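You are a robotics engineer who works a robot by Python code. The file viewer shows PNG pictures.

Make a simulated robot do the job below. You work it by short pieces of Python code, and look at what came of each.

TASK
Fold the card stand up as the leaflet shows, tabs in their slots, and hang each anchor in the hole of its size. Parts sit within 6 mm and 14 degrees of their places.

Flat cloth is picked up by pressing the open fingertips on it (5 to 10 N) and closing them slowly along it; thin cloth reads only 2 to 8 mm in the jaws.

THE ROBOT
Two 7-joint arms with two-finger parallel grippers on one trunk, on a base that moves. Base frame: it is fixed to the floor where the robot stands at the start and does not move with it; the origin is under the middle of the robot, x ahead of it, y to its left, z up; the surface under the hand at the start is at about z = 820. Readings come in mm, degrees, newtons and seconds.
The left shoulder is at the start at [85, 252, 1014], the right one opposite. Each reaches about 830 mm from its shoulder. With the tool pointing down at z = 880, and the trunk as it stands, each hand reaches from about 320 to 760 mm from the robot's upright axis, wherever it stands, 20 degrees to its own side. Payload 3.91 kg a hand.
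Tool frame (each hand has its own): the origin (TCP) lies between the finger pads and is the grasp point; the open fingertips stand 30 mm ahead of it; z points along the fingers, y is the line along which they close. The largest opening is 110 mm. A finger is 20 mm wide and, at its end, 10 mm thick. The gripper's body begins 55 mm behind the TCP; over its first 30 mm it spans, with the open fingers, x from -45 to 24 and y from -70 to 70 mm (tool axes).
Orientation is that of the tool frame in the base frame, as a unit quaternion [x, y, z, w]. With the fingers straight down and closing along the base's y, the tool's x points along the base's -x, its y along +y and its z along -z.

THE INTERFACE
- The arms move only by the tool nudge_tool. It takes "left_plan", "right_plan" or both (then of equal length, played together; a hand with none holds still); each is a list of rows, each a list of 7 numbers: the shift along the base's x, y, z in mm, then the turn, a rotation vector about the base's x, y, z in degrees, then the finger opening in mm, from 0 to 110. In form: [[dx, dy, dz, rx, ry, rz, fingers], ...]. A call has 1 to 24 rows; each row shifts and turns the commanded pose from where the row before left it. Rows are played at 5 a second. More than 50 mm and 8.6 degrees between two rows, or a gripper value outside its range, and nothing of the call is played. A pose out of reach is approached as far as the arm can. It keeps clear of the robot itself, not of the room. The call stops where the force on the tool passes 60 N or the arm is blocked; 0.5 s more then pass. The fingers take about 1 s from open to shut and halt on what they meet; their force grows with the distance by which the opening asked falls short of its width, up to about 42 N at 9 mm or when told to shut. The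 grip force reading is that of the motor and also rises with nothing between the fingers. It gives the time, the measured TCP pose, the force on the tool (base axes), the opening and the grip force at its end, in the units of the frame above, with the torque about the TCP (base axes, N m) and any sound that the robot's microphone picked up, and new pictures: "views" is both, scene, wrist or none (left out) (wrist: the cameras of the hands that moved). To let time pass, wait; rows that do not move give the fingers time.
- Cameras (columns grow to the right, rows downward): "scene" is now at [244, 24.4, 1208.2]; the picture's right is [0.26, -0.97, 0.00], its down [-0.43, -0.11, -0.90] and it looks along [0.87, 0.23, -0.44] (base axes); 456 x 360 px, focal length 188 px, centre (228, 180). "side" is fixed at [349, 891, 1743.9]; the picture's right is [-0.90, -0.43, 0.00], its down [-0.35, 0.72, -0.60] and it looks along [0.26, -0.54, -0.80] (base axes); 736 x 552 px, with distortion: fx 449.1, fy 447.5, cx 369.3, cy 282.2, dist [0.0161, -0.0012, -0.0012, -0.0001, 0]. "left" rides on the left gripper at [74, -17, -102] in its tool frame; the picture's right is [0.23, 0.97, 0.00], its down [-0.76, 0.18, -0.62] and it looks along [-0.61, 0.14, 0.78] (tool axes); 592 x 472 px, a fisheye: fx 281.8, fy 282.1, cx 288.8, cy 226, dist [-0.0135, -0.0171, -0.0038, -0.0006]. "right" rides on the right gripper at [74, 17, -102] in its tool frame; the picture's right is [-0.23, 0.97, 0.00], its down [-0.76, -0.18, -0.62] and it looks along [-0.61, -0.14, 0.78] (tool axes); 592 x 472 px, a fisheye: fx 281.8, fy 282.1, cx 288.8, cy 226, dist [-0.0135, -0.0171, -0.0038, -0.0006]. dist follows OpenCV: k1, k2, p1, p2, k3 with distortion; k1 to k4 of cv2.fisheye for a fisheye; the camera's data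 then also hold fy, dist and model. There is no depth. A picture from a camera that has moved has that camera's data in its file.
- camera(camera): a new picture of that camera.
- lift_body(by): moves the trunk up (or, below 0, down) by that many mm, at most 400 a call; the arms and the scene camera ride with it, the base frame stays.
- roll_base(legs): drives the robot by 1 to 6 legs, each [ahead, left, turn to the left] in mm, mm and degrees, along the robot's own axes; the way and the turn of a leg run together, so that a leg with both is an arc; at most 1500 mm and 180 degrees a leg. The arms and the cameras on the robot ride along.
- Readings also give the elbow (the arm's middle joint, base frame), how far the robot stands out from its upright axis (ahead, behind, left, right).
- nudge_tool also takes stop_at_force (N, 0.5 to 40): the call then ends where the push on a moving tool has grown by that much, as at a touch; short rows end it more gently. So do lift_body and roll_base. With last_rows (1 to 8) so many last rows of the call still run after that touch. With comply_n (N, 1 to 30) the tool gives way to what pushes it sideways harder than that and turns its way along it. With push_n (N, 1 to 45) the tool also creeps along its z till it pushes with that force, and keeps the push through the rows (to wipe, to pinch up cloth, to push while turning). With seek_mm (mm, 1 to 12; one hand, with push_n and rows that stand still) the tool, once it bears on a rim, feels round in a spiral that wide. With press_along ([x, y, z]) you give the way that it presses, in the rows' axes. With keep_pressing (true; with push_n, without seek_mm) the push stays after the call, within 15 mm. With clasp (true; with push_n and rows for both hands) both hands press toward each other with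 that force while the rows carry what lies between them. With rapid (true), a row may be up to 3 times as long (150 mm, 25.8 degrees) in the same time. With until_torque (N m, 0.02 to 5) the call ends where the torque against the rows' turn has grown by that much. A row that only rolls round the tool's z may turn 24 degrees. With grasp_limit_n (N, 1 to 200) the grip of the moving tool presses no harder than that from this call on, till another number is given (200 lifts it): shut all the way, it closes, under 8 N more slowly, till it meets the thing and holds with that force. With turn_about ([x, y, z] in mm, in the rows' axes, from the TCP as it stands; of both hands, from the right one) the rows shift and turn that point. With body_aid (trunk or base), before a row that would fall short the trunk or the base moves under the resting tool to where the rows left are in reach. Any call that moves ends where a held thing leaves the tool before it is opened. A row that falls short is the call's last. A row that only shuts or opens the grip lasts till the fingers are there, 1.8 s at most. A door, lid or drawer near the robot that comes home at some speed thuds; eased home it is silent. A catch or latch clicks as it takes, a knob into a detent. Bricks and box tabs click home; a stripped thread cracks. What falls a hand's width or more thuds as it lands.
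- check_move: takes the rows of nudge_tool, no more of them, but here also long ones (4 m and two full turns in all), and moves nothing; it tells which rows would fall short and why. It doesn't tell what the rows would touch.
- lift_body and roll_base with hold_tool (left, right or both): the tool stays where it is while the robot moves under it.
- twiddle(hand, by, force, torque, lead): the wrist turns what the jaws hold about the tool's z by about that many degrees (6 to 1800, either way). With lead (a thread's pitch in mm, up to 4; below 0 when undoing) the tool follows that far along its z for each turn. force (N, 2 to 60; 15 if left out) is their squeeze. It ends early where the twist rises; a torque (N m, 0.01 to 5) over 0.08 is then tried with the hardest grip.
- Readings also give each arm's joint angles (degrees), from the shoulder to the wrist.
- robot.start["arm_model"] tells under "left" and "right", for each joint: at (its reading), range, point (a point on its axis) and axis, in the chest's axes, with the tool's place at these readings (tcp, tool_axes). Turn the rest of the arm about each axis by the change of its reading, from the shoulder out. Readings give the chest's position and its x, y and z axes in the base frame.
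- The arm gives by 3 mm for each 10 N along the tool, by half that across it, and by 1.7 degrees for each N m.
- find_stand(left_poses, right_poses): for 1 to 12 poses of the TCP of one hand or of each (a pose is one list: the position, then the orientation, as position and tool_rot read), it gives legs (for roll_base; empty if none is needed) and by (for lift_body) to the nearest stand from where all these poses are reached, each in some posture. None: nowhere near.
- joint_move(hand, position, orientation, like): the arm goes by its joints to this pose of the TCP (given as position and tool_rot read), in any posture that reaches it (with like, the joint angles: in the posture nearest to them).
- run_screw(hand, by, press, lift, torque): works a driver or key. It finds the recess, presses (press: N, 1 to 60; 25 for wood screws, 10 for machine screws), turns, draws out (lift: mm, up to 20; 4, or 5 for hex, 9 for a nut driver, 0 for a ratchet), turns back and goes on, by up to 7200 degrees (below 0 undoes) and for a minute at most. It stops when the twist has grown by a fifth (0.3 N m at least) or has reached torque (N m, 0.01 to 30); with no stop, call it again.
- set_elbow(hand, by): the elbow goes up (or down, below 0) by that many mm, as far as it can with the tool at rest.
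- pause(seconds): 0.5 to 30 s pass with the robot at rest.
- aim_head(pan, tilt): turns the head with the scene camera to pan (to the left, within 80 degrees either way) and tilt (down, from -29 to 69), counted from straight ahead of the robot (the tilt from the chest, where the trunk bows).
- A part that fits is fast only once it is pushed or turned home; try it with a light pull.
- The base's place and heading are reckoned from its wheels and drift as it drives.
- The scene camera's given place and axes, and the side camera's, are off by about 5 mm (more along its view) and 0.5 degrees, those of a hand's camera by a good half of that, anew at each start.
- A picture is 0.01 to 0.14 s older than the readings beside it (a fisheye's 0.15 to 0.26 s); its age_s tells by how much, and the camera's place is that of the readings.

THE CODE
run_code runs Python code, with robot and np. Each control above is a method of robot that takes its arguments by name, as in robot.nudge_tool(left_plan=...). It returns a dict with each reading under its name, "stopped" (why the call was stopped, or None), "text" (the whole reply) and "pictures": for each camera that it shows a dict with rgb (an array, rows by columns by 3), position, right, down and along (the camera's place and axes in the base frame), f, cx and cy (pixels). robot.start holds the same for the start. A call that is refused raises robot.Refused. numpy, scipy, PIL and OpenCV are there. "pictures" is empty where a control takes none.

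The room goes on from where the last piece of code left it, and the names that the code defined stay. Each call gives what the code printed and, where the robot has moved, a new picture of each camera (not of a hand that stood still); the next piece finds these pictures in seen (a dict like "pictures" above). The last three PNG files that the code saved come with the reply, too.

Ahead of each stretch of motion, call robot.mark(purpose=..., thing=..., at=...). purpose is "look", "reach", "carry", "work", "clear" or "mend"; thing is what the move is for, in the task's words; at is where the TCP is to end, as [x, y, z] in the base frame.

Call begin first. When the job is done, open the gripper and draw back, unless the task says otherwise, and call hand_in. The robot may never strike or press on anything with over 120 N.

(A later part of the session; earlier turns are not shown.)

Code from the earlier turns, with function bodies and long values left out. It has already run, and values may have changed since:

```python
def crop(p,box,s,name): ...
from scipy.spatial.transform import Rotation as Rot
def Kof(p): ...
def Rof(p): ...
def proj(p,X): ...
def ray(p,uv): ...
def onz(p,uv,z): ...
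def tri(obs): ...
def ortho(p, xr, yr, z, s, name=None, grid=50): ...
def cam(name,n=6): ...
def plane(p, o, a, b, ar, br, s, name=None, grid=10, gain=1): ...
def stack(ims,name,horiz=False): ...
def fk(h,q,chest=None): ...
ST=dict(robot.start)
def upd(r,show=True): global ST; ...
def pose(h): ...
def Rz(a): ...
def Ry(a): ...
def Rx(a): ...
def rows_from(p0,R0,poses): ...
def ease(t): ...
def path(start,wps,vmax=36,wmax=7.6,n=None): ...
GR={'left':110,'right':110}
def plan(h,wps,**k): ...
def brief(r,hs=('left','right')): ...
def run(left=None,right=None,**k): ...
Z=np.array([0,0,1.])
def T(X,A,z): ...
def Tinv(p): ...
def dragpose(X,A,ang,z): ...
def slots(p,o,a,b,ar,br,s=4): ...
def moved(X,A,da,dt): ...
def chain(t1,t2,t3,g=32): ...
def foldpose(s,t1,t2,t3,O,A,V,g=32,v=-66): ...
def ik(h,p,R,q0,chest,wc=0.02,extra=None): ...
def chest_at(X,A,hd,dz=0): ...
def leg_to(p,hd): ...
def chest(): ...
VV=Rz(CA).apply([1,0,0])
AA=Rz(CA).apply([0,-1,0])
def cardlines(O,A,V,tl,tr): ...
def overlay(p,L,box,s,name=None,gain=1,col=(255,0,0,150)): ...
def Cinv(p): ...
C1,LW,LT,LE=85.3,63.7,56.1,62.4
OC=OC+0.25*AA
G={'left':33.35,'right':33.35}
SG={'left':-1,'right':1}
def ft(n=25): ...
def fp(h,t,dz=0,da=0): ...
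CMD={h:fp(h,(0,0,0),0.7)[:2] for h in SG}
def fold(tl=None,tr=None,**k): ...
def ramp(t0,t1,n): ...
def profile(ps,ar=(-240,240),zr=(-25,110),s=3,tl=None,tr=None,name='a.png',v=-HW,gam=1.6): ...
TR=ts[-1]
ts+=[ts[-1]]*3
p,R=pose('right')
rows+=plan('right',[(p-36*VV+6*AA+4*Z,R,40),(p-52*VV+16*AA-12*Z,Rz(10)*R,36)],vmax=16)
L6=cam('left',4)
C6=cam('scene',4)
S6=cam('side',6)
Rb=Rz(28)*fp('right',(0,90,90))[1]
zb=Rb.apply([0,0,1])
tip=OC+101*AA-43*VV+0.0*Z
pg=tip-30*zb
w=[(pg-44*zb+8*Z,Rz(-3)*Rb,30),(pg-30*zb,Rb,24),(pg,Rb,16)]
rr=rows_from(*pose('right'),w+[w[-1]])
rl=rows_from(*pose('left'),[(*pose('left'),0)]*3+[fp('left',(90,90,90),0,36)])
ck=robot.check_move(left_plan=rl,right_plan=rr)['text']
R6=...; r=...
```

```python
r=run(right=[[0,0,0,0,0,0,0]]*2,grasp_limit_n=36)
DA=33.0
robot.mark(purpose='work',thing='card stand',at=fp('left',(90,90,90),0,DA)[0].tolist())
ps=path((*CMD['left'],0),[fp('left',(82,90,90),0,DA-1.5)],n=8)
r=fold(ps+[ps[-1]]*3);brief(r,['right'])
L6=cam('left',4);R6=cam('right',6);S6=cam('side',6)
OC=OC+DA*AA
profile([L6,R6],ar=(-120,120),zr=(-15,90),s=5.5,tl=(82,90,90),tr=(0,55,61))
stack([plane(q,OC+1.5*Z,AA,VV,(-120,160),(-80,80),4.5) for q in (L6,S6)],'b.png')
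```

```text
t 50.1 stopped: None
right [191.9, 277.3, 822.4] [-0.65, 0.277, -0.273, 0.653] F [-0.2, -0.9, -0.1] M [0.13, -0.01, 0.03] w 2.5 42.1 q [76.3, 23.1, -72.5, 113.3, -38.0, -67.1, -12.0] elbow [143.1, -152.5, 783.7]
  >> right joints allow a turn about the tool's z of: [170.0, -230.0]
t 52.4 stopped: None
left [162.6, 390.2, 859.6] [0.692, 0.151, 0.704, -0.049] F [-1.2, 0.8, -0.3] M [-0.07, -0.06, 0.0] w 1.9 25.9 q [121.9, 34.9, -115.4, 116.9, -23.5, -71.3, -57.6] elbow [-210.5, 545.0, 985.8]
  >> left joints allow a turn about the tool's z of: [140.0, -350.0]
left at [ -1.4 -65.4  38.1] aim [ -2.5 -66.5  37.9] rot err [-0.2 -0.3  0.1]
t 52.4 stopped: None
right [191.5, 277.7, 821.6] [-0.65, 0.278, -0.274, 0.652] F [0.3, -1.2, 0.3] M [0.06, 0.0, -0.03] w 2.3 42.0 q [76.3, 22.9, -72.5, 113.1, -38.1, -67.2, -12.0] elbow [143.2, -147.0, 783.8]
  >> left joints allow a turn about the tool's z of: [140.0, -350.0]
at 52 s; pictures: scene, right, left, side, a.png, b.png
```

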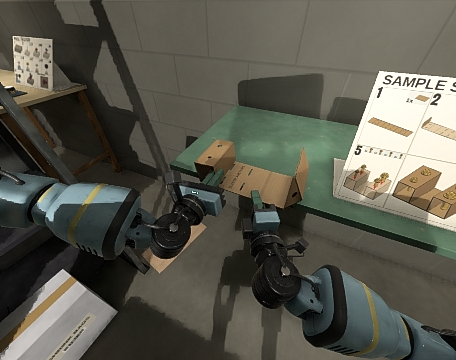

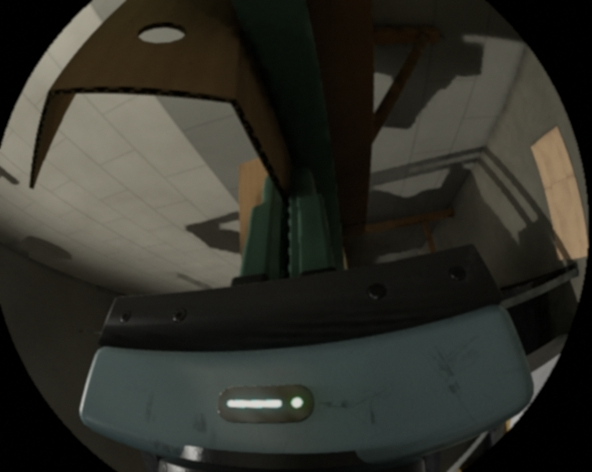

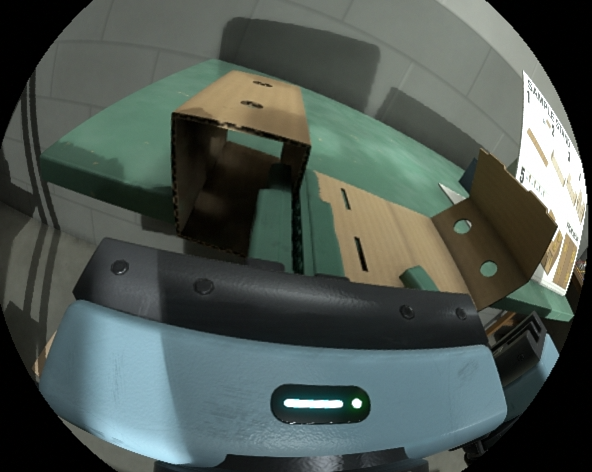

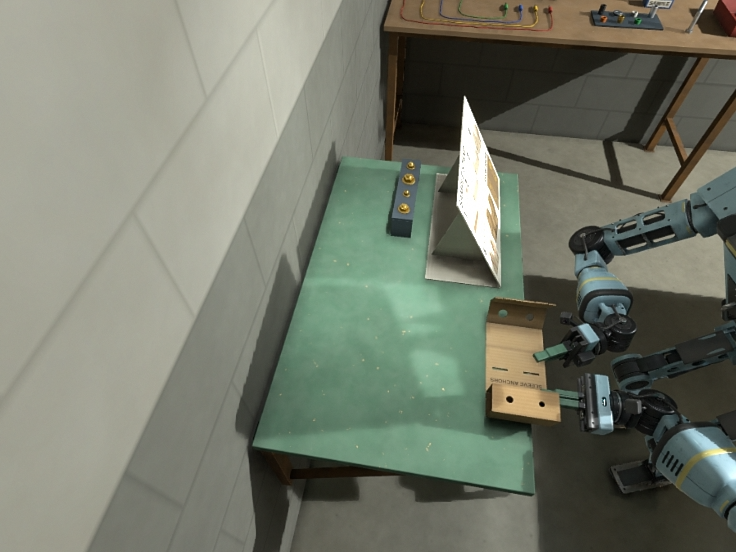

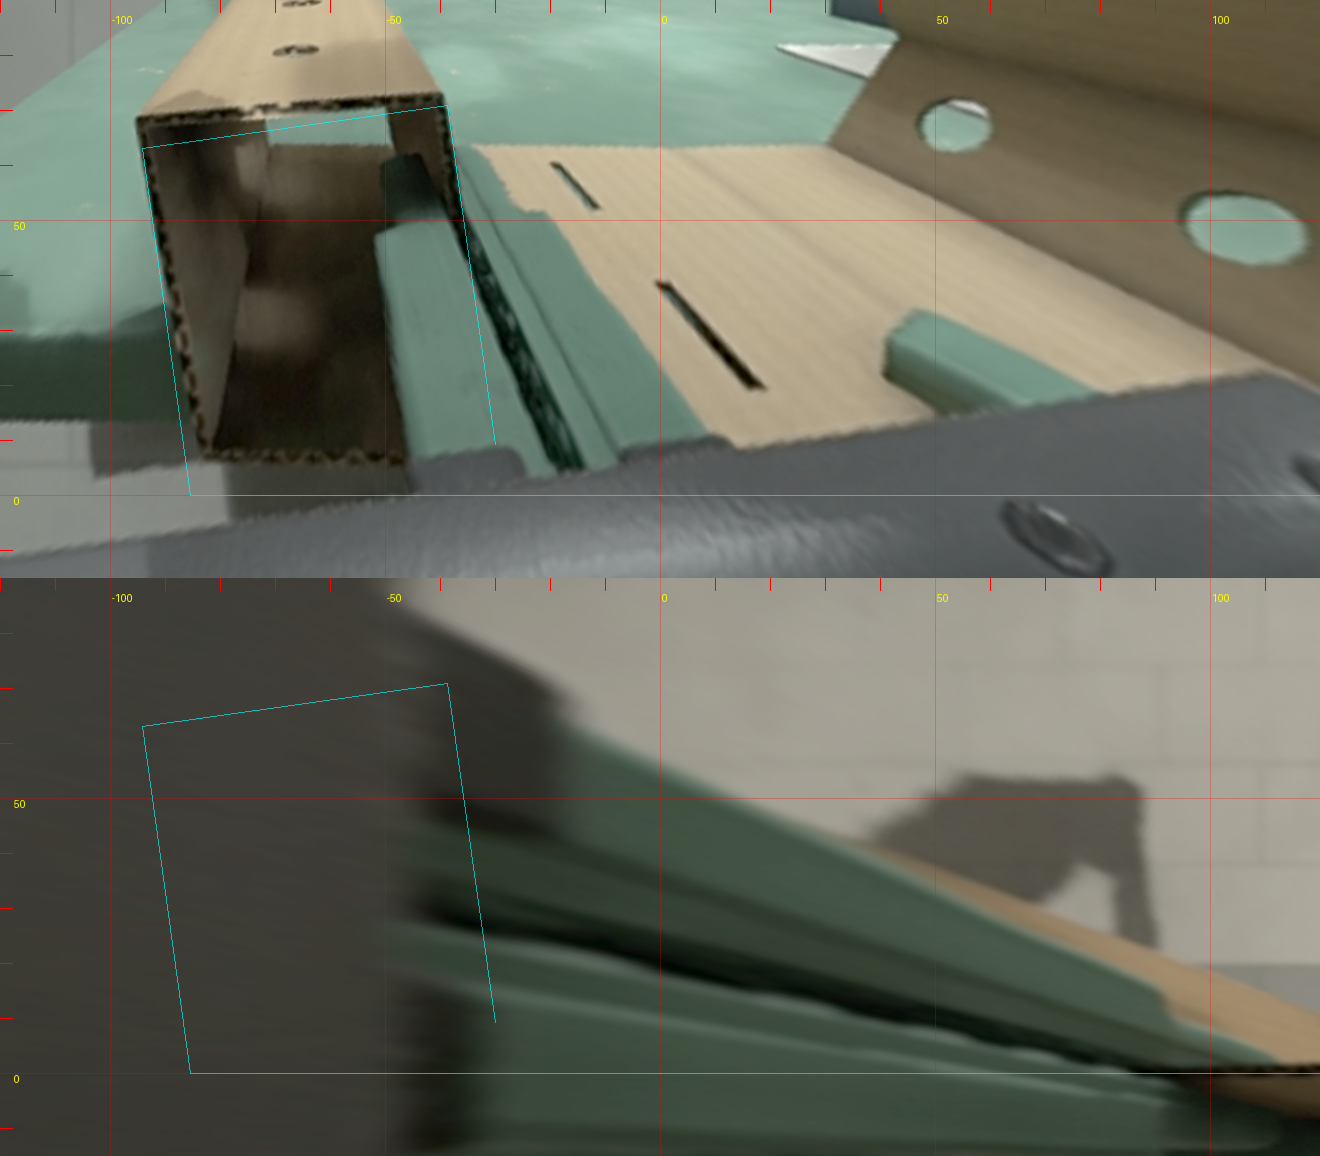

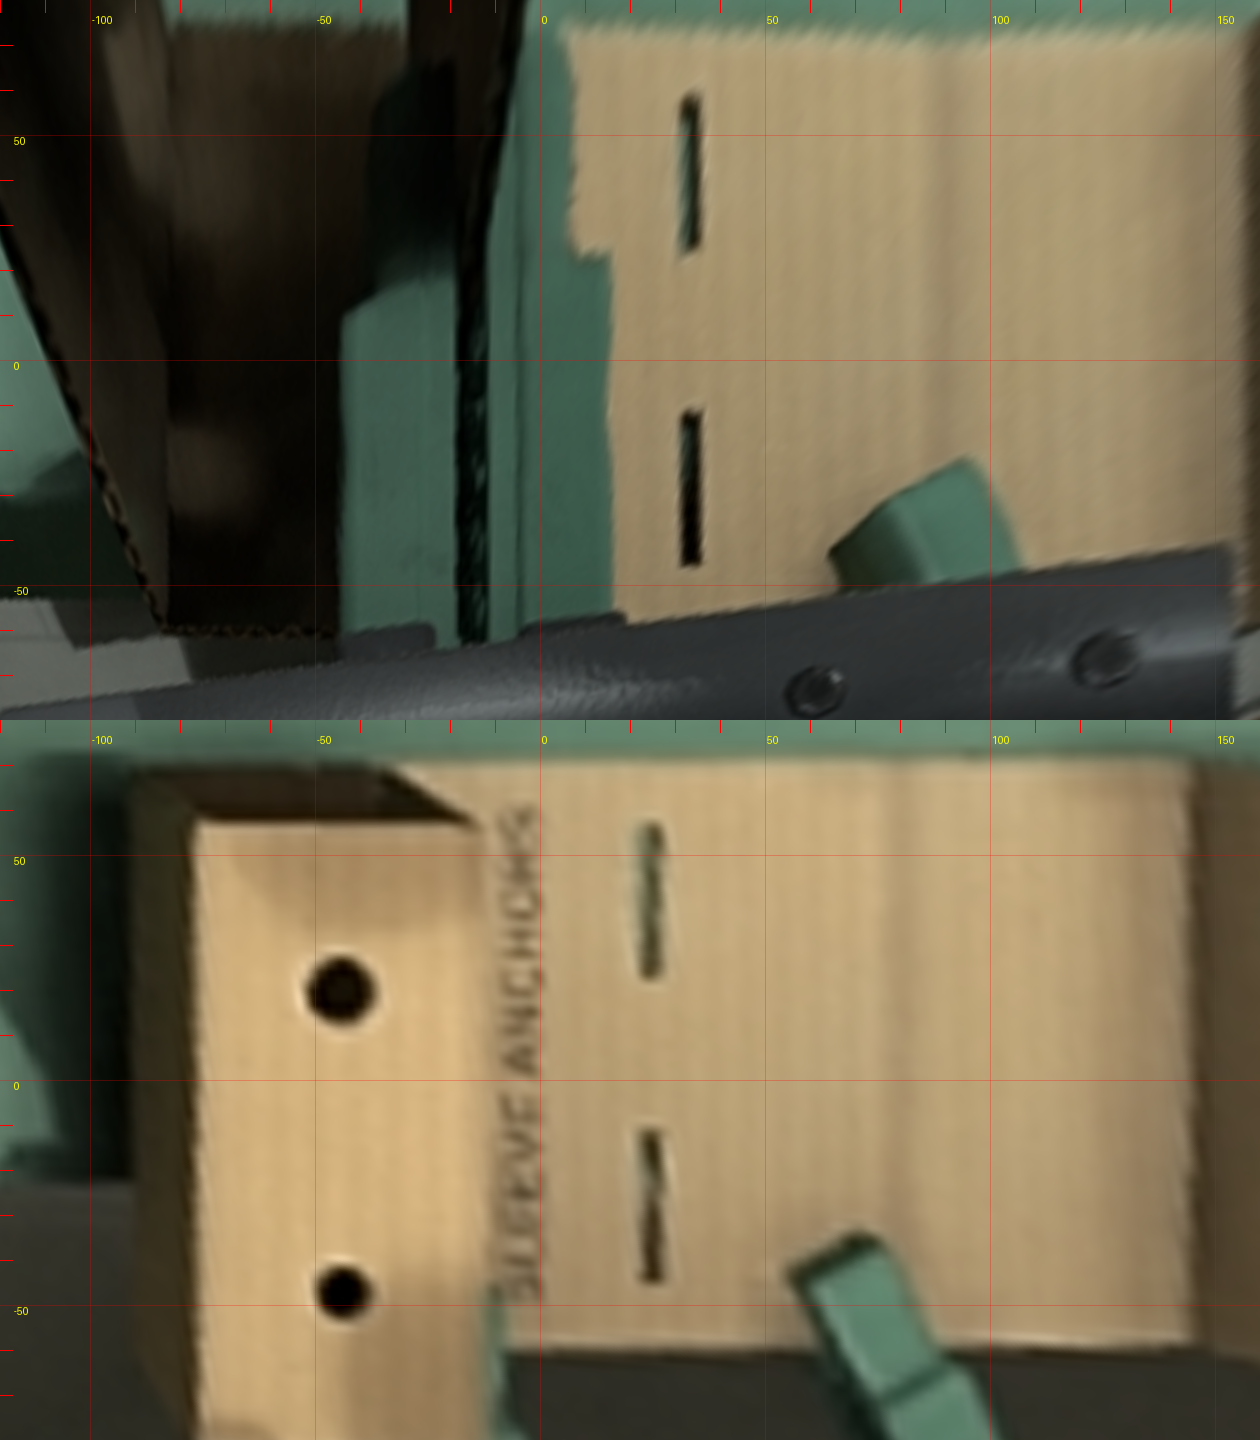

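```python
OC=OC+2.2*AA
def tippose(h,a,z,phi,g=0,v=-66.5):
    # a: outward distance of the tab tip from the base's middle
    s=SG[h];e=np.array([np.cos(np.radians(phi)),np.sin(np.radians(phi))]);gp=np.array([a,z])-(LE+3-G[h])*e
    x=-(s*e[0]*AA+e[1]*Z)
    return (OC+s*gp[0]*AA+gp[1]*Z+v*VV,Rot.from_matrix(np.c_[x,np.cross(VV,x),VV]),g)
def tipnow(h):
    p,R=pose(h);return Cinv(p+R.apply([-(LE+3-G[h]),0,0]))
print(tipnow('left'))
robot.mark(purpose='work',thing='left tabs into their slots',at=tippose('left',29.25,-1.5,270)[0].tolist())
ps=[tippose('left',a+0.6,z,ph) for a,z,ph in [(31,6.5,263),(29.6,6.5,265),(29.25,6,266.5),(29.25,5,268),(29.25,3.5,269),(29.25,2,270),(29.25,0.5,270),(29.25,-0.7,270),(29.25,-1.7,270),(29.25,-2.5,270)]]
r=fold(ps+[ps[-1]]*2,stop_at_force=8);print(tipnow('left'));brief(r,['right'])
L6=cam('left',4);S6=cam('side',6)
profile([L6,cam('scene',4)],ar=(-120,120),zr=(-15,90),s=5.5,tl=(90,90,90),v=-63.7)
```

```text
[-32.  -65.5   6.4]
t 55.0 stopped: None
left [164.9, 381.9, 852.1] [0.699, 0.102, 0.701, -0.098] F [0.3, 1.2, 3.8] M [-0.1, -0.01, 0.04] w 1.9 25.8 q [123.4, 32.3, -118.6, 116.3, -23.5, -73.8, -63.0] elbow [-197.5, 539.6, 992.1]
  >> left joints allow a turn about the tool's z of: [130.0, -360.0]
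  >> heard: click, click
left at [-28.  -65.5  30.6] aim [-29.9 -66.5  29.5] rot err [ 0.1 -0.3  0.1]
[-27.8 -65.5  -1.4]
t 55.0 stopped: None
right [192.3, 276.4, 820.9] [0.651, -0.277, 0.274, -0.651] F [-0.1, -0.7, -0.5] M [-0.08, -0.07, 0.07] w 2.3 41.8 q [76.4, 23.1, -72.5, 113.3, -37.8, -67.2, -12.4] elbow [145.9, -150.5, 781.3]
  >> left joints allow a turn about the tool's z of: [130.0, -360.0]
  >> heard: click, click
at 55 s; pictures: scene, left, side, a.png
```

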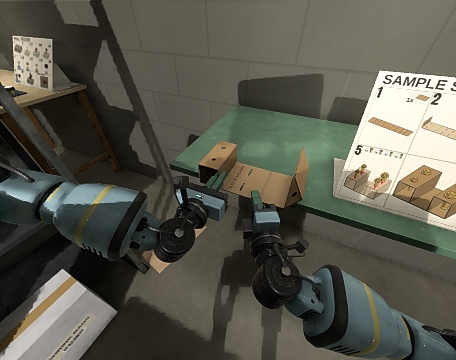

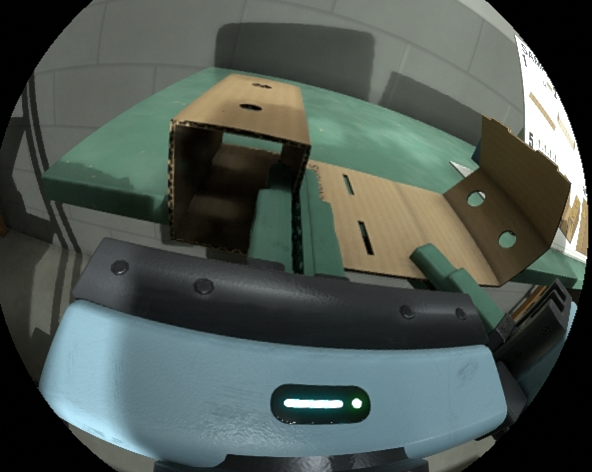

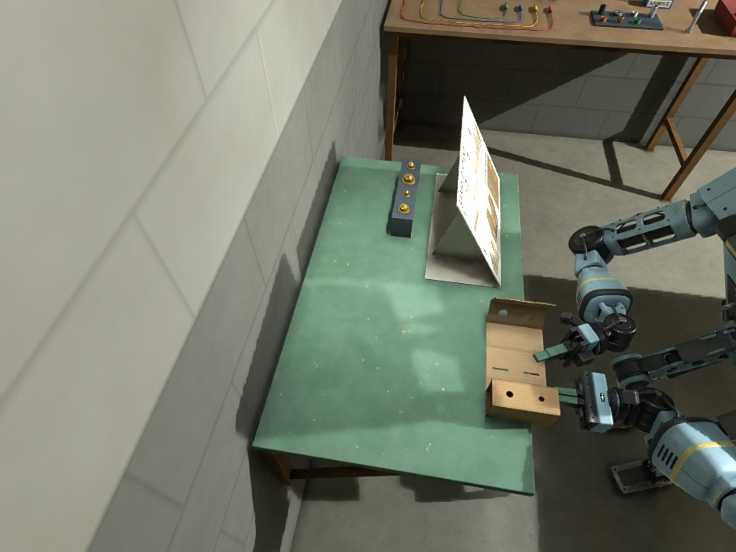

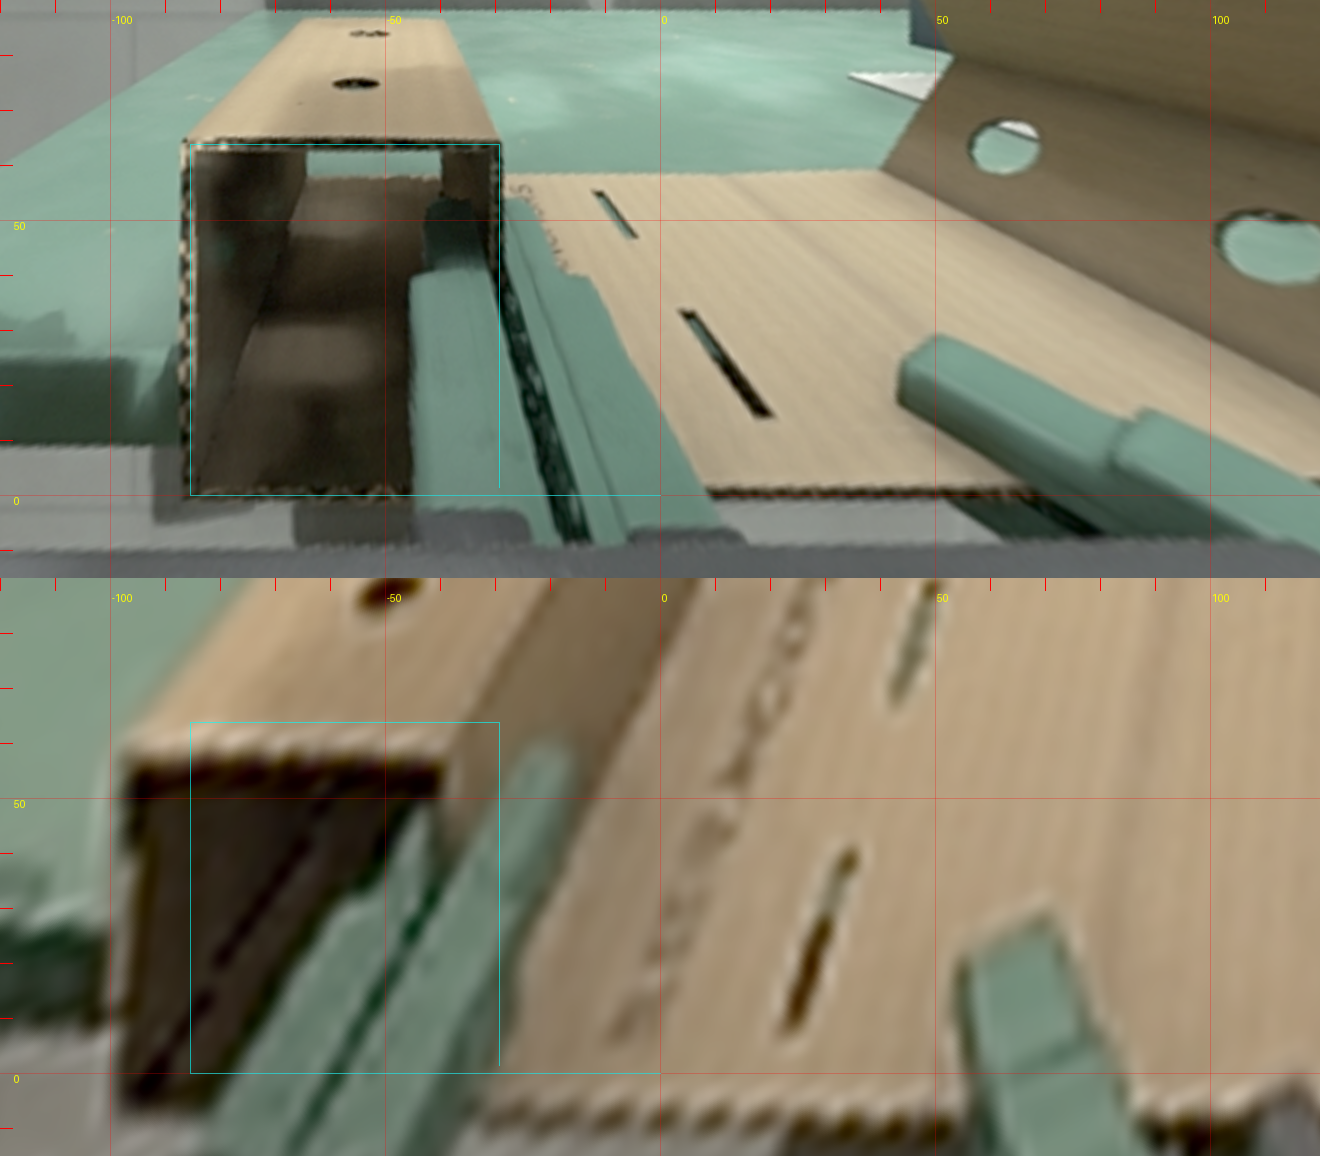

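```python
p,R=pose('left')
Rb=Rz(-38)*fp('left',(0,90,90))[1];zb=Rb.apply([0,0,1]);tip=OC-48*AA-43*VV+0.0*Z
pgl=tip-30*zb;Rbl=Rb;zbl=zb
robot.mark(purpose='clear',thing='card stand',at=(p-48*VV).tolist())
rows=[[0,0,0.5,0,0,0,12],[0,0,0.5,0,0,0,22]];GR['left']=22
rows+=plan('left',[(p-48*VV-2*AA,R,24)],vmax=18)
r=run(left=rows)
L6=cam('left',4)
profile([L6],ar=(-120,200),zr=(-15,110),s=4.4,tl=(90,90,90),tr=(0,55,61),v=-63.7)
crop(L6,(180,60,420,260),5,'b.png')
```

```text
t 57.5 stopped: None
left [116.6, 370.4, 852.9] [0.7, 0.099, 0.7, -0.099] F [1.2, -0.8, 0.0] M [-0.02, -0.01, 0.04] w 22.3 0.0 q [123.4, 36.0, -120.8, 126.0, -25.6, -79.9, -65.3] elbow [-216.2, 550.2, 988.6]
  >> left joints allow a turn about the tool's z of: [130.0, -360.0]
at 58 s; pictures: scene, left, side, a.png, b.png
```

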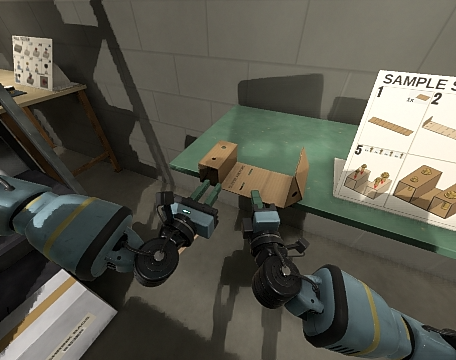

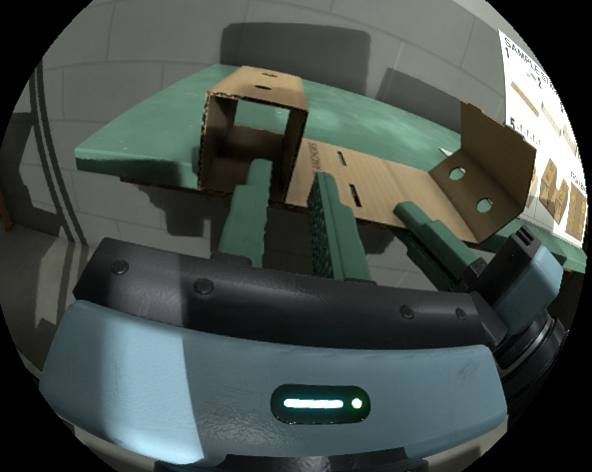

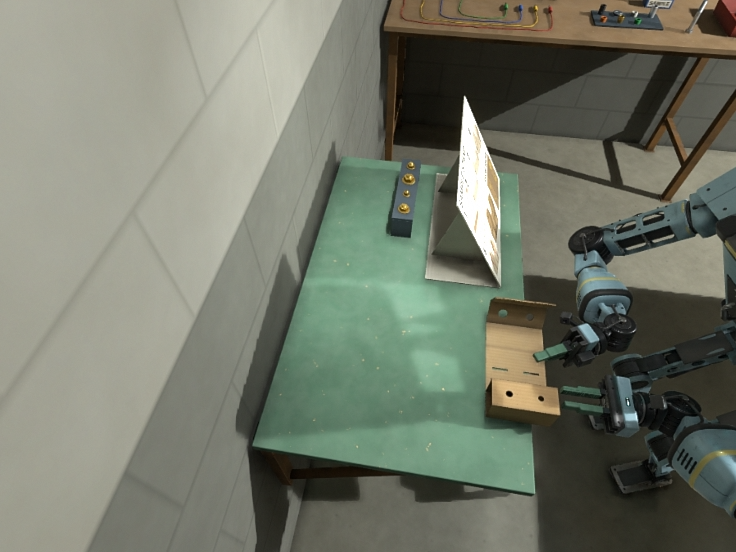

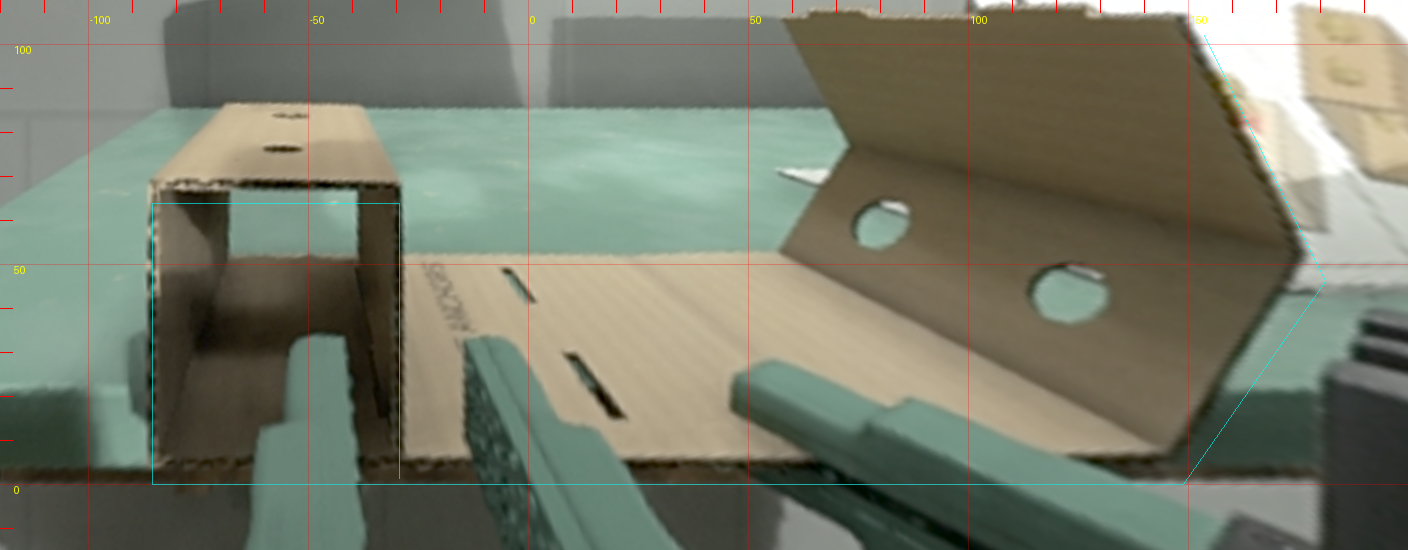

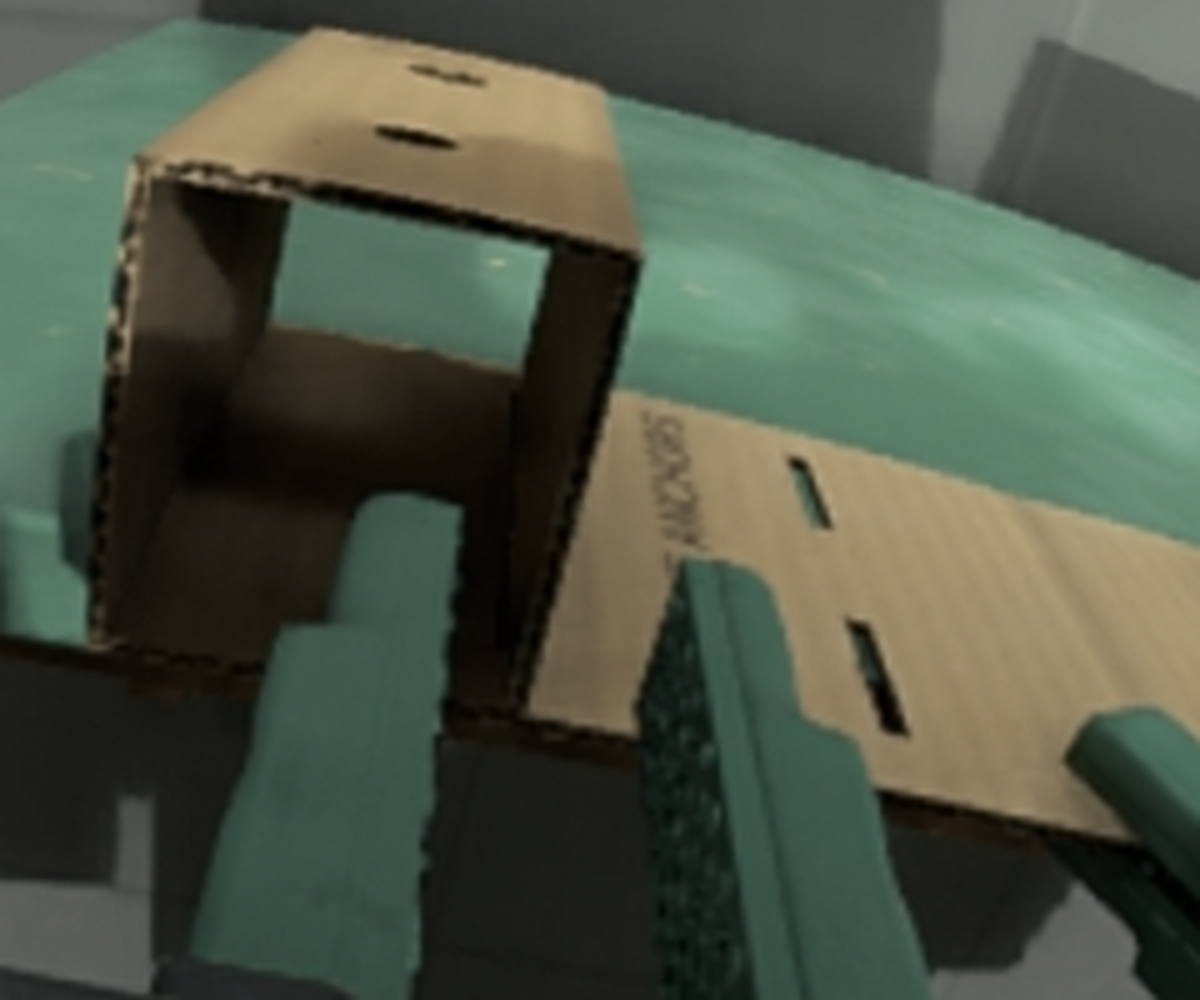

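```python
pr,Rr=pose('right');zr=Rr.apply([0,0,1])
G['right']=33.0
def fpv(h,t,v,g,dz=0,da=0): return (*foldpose(SG[h],*t,OC+dz*Z+da*AA,AA,VV,g=G[h],v=v),g)
wl=[(pgl-52*zbl+4*Z-4*VV,Rbl,24),(pgl-30*zbl+1*Z,Rbl,24),(pgl+0.5*Z,Rbl,18)]
wr=[(pr-45*zr,Rr,24),fpv('right',(0,55,61),-120,30,0,-2),fpv('right',(0,55,61),-66,20,0,-2)]
rl=rows_from(*pose('left'),wl+[wl[-1]]*3);rr=rows_from(pr,Rr,wr+[fp('right',t) for t in [(0,90,90),(45,90,90),(93,90,90)]])
ck=robot.check_move(left_plan=rl,right_plan=rr)['text'];print(ck)
if 'every row' in ck:
    robot.mark(purpose='reach',thing='card stand base and right end panel',at=pgl.tolist())
    GR['right']=20
    rr=[[0,0,0,0,0,0,12],[0,0,0,0,0,0,20]]+plan('right',wr[:2],n=19)
    rl=plan('left',wl,n=21);print(np.linalg.norm(np.array(rl)[:,3:6],axis=1).max(),np.linalg.norm(np.array(rr)[:,3:6],axis=1).max())
    r=run(left=rl,right=rr);print(Cinv(pose('left')[0]),Cinv(pgl),Tinv(ST['left_elbow']))
    L6=cam('left',4);R6=cam('right',6)
    profile([L6,R6],ar=(-120,220),zr=(-25,110),s=4,tl=(90,90,90),tr=(0,55,61),v=-64)
```

```text
every row is in reach
6.842911974936114 5.507274413119507
t 62.2 stopped: None
left [154.9, 419.0, 819.8] [0.587, 0.398, 0.393, 0.586] F [-0.2, -0.7, -0.4] M [0.02, 0.03, 0.02] w 18.1 0.1 q [68.0, 39.8, -43.5, 99.5, -66.6, 16.8, 28.2] elbow [-328.4, 504.4, 798.4]
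right [166.2, 181.0, 897.0] [-0.253, 0.66, -0.063, 0.705] F [-0.9, -0.1, -0.3] M [-0.01, -0.02, 0.01] w 29.4 0.0 q [59.5, 8.0, -56.5, 127.8, -58.3, -91.7, 23.4] elbow [46.2, -116.5, 714.9]
  >> left joints allow a turn about the tool's z of: [210.0, -260.0]
  >> right joints allow a turn about the tool's z of: [150.0, -210.0]
[-66.4 -64.8  -1.7] [-66.5 -66.6   0. ] [-481.3  -59.9  798.4]
at 62 s; pictures: scene, right, left, side, a.png
```

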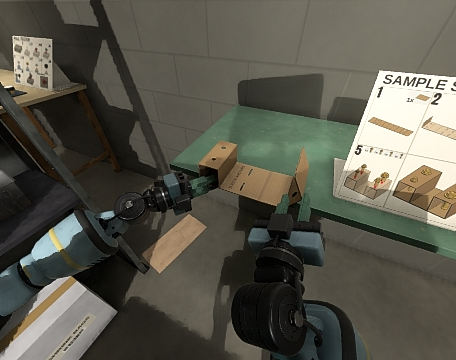

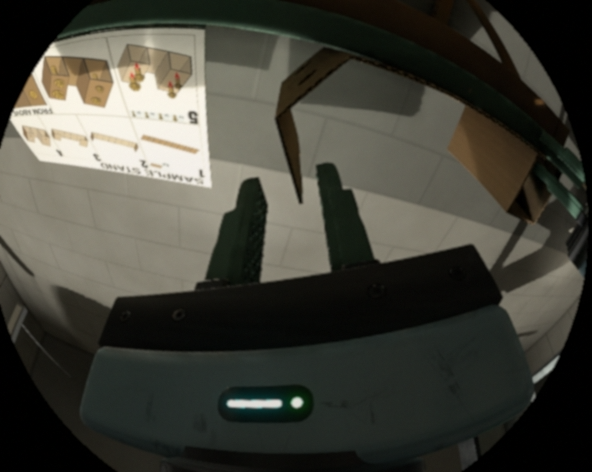

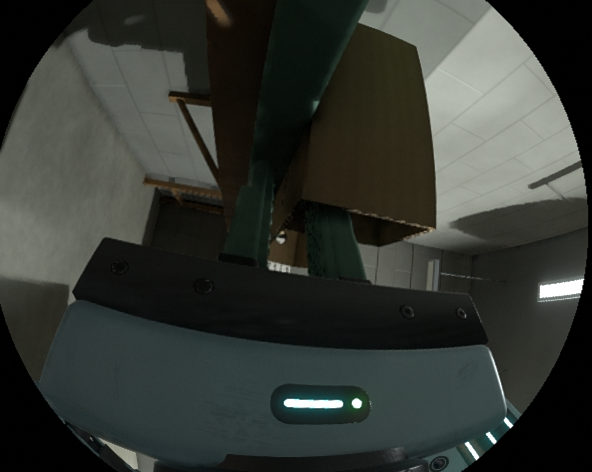

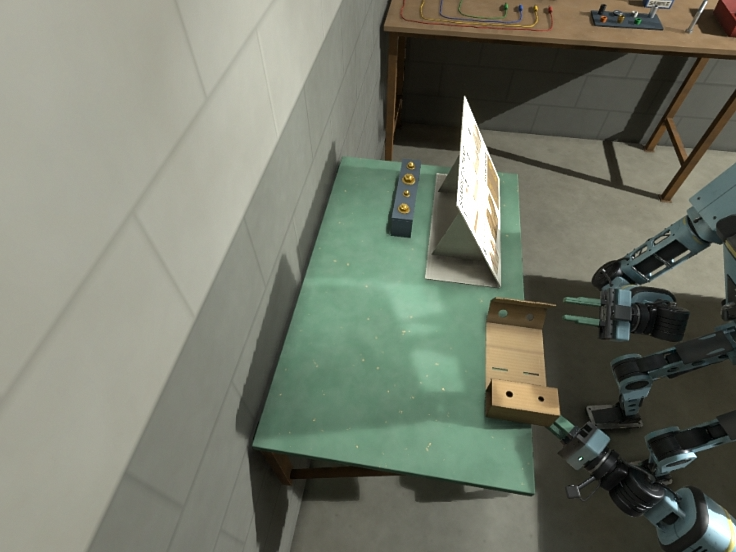

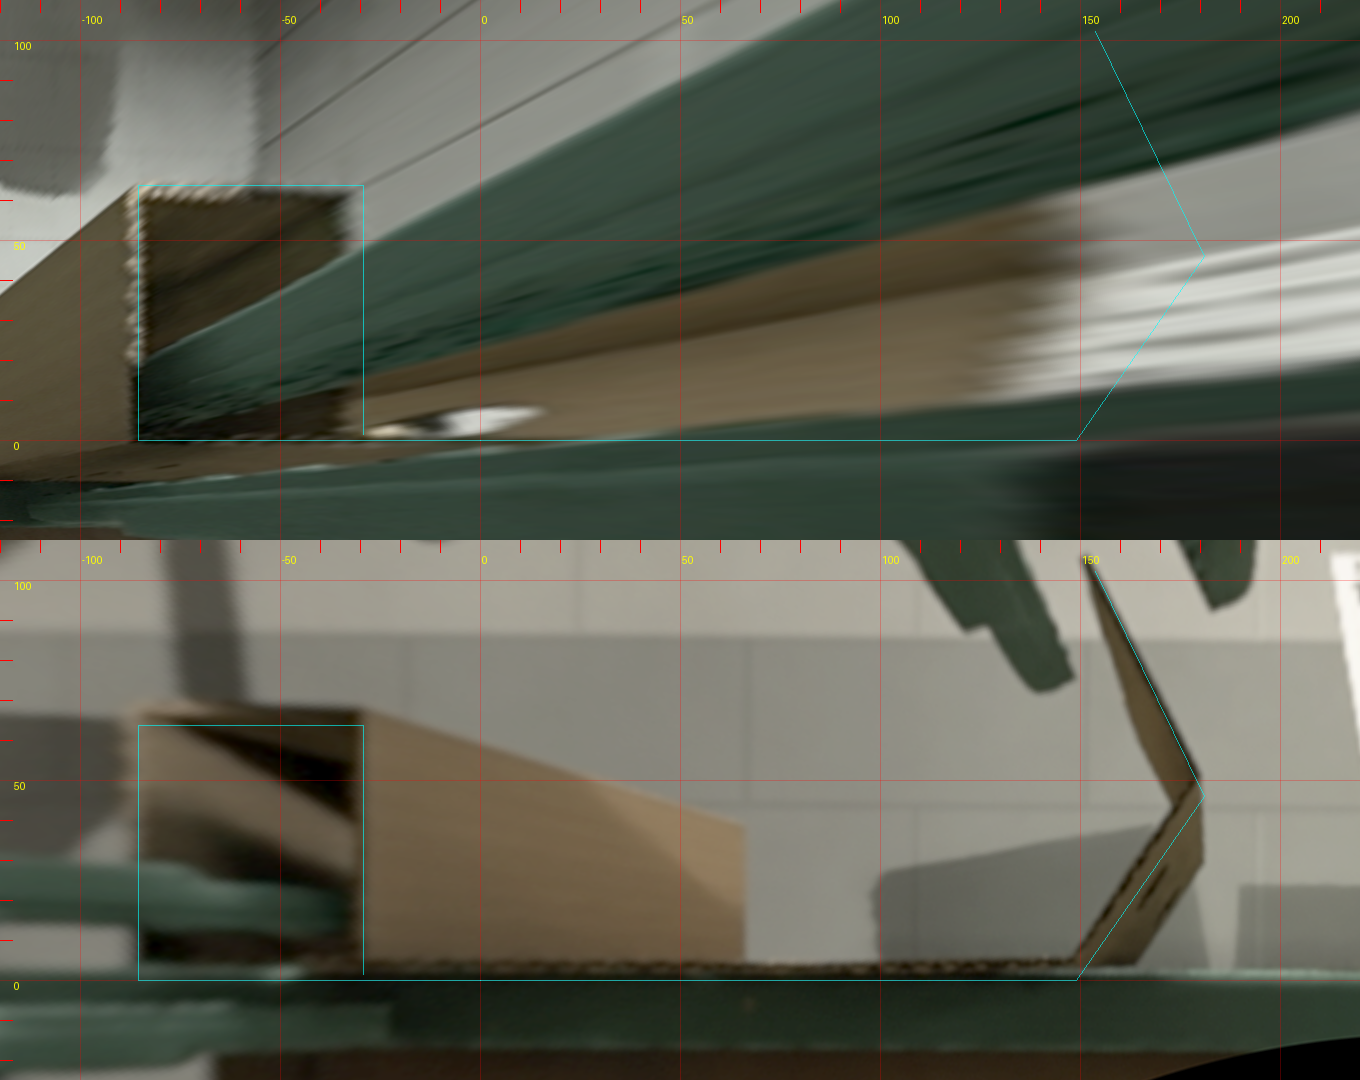

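```python
tg=fpv('right',(0,55,61),-65,16,2.5,-1.5)
robot.mark(purpose='reach',thing='right end panel',at=tg[0].tolist())
rr=plan('right',[tg],n=7);rl=[[0,0,0.9,0,0,0,18],[0,0,0.9,0,0,0,14]]+[[0,0,0,0,0,0,0]]*5
r=run(left=rl,right=rr,grasp_limit_n=36)
r=run(right=[[0,0,0,0,0,0,0]]*2,grasp_limit_n=30)
print(Cinv(pose('left')[0]),Cinv(pose('right')[0]),Cinv(tg[0]))
R6=cam('right',6);S6=cam('side',6)
profile([R6],ar=(-20,220),zr=(-25,110),s=5.5,tr=(0,55,61),v=-64)
```

```text
t 64.1 stopped: None
left [155.0, 418.1, 822.1] [0.587, 0.398, 0.393, 0.586] F [-0.4, 1.0, 0.2] M [-0.02, 0.03, -0.01] w 2.3 41.6 q [68.4, 40.1, -44.0, 99.8, -66.8, 16.4, 29.0] elbow [-330.6, 505.4, 801.5]
right [218.0, 197.6, 899.5] [-0.257, 0.659, -0.06, 0.705] F [0.1, -1.1, -0.2] M [-0.03, 0.03, 0.02] w 16.4 0.1 q [63.2, 9.8, -50.8, 122.1, -51.2, -86.2, 25.8] elbow [68.3, -110.5, 729.7]
  >> left joints allow a turn about the tool's z of: [210.0, -260.0]
  >> right joints allow a turn about the tool's z of: [130.0, -240.0]
t 64.8 stopped: None
right [218.2, 197.6, 899.7] [-0.257, 0.658, -0.059, 0.705] F [-0.7, -0.4, 0.3] M [0.0, -0.04, 0.01] w 2.2 42.0 q [63.2, 9.8, -50.8, 122.1, -51.2, -86.2, 25.8] elbow [68.3, -110.5, 729.7]
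  >> right joints allow a turn about the tool's z of: [130.0, -240.0]
[-65.7 -64.9   0.5] [163.8 -65.6  78.2] [165.2 -65.   78.1]
at 65 s; pictures: scene, right, left, side, a.png
```

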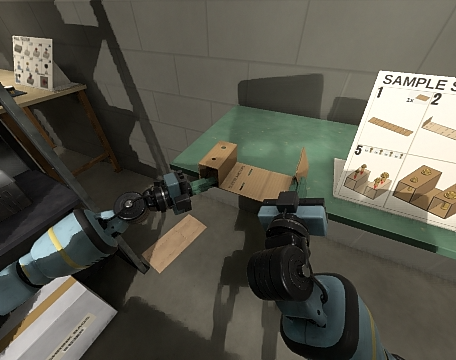

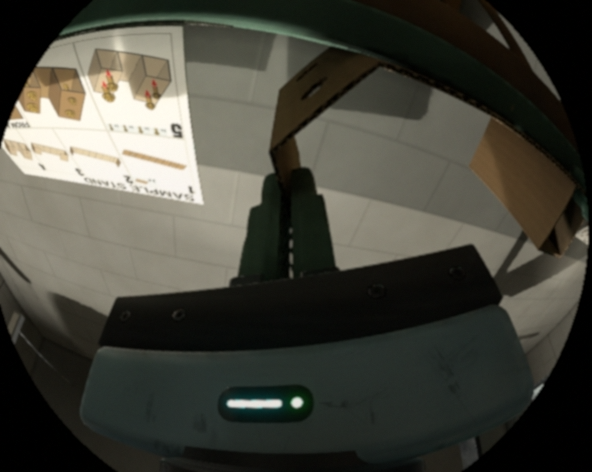

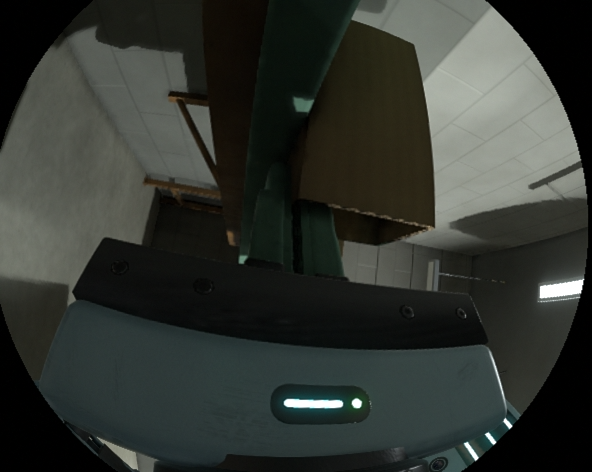

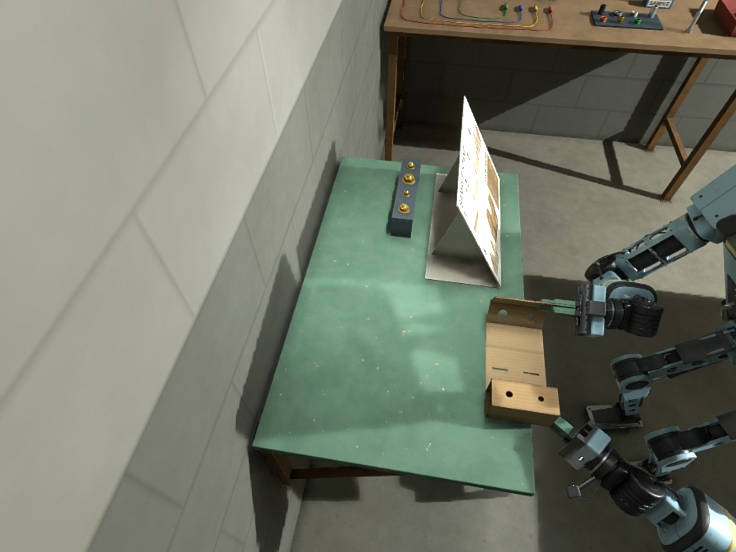

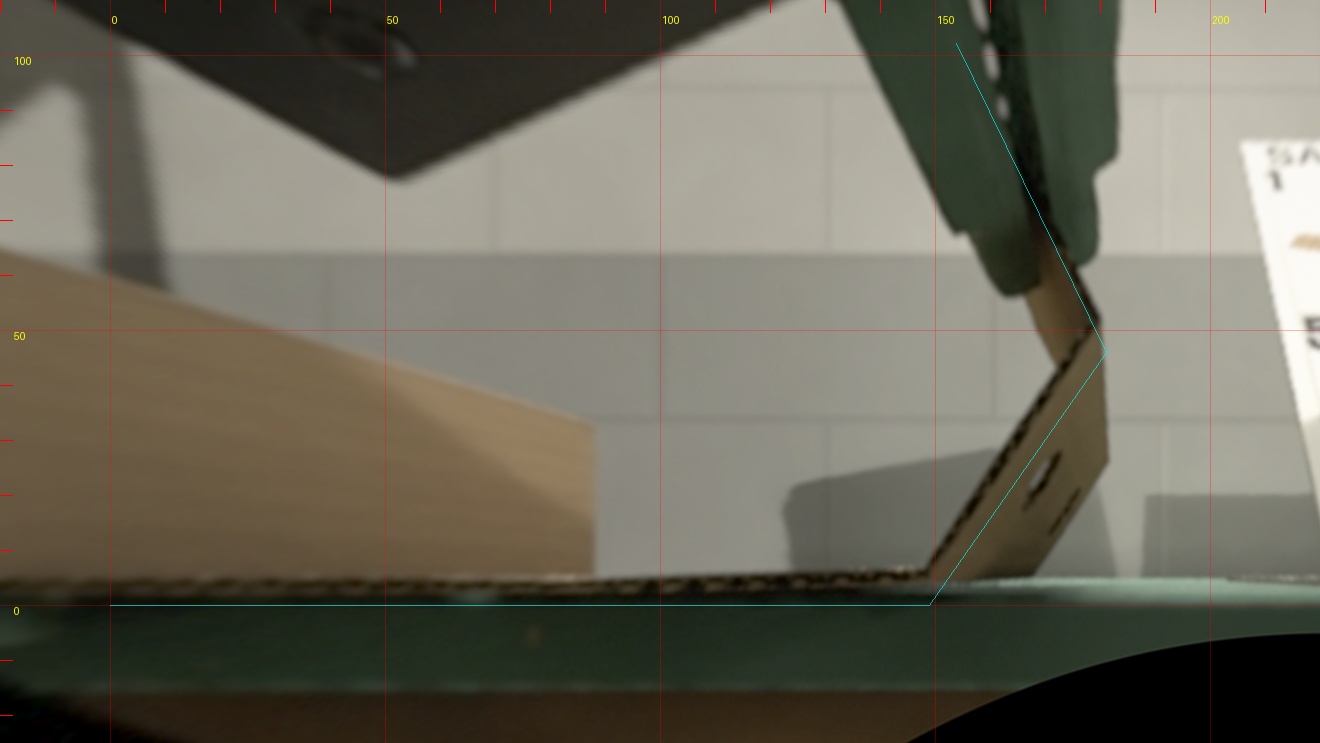

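```python
CMD['right']=tg[:2];G['right']=32.5
xs=ease(np.arange(1,25)/24)
ts=[]
for x in xs:
    tot=116+146*x;t1=82*x**1.8;u=(tot-t1-116)/64;ts.append((t1,55+35*u,61+29*u))
print(np.array(ts)[::4])
ps=[fpv('right',t,-65,0,2.5-0.7*x,-1.5*(1-x)) for t,x in zip(ts,xs)]
print(np.linalg.norm(np.array(rows_from(*CMD['right'],ps))[:,3:6],axis=1).max())
robot.mark(purpose='work',thing='card stand',at=ps[-1][0].tolist())
r=fold(None,ps);brief(r,['left']);print(tipnow('right'))
R6=cam('right',8);S6=cam('side',6);L6=cam('left',4)
print(Cinv(R6['position']))
profile([R6],ar=(-100,130),zr=(-15,95),s=6,tl=(90,90,90),tr=(82,90,90),v=-64)
stack([plane(q,OC+3.5*Z,AA,VV,(-120,160),(-80,80),4.5,gain=1.5 if q is R6 else 1) for q in (R6,S6)],'b.png')
```

```text
[[ 0.  55.4 61.3]
 [ 1.7 63.3 67.9]
 [11.3 75.4 77.9]
 [28.5 83.8 84.9]
 [52.2 88.6 88.8]
 [76.  90.  90. ]]
8.111111111111153
t 69.9 stopped: None
right [179.4, 323.4, 862.6] [0.706, 0.049, 0.69, -0.149] F [-0.8, -1.7, -0.2] M [0.12, 0.01, 0.03] w 2.5 26.2 q [92.1, 1.3, -82.3, 94.2, -34.6, -104.2, -90.2] elbow [130.5, -6.6, 835.4]
  >> right joints allow a turn about the tool's z of: [240.0, -130.0]
right at [ 32.2 -67.9  41.1] aim [ 34.1 -65.   40.5] rot err [-0.1  0.2  0. ]
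t 69.9 stopped: None
left [154.8, 418.2, 822.3] [0.585, 0.398, 0.394, 0.587] F [-0.2, 2.8, 0.5] M [-0.17, 0.04, 0.01] w 2.3 42.2 q [68.1, 40.0, -43.6, 99.9, -66.7, 16.4, 28.6] elbow [-328.2, 505.0, 798.0]
  >> right joints allow a turn about the tool's z of: [240.0, -130.0]
[ 27.5 -68.    8.5]
[  60.8 -169.7  112.9]
at 70 s; pictures: scene, right, side, a.png, b.png
```

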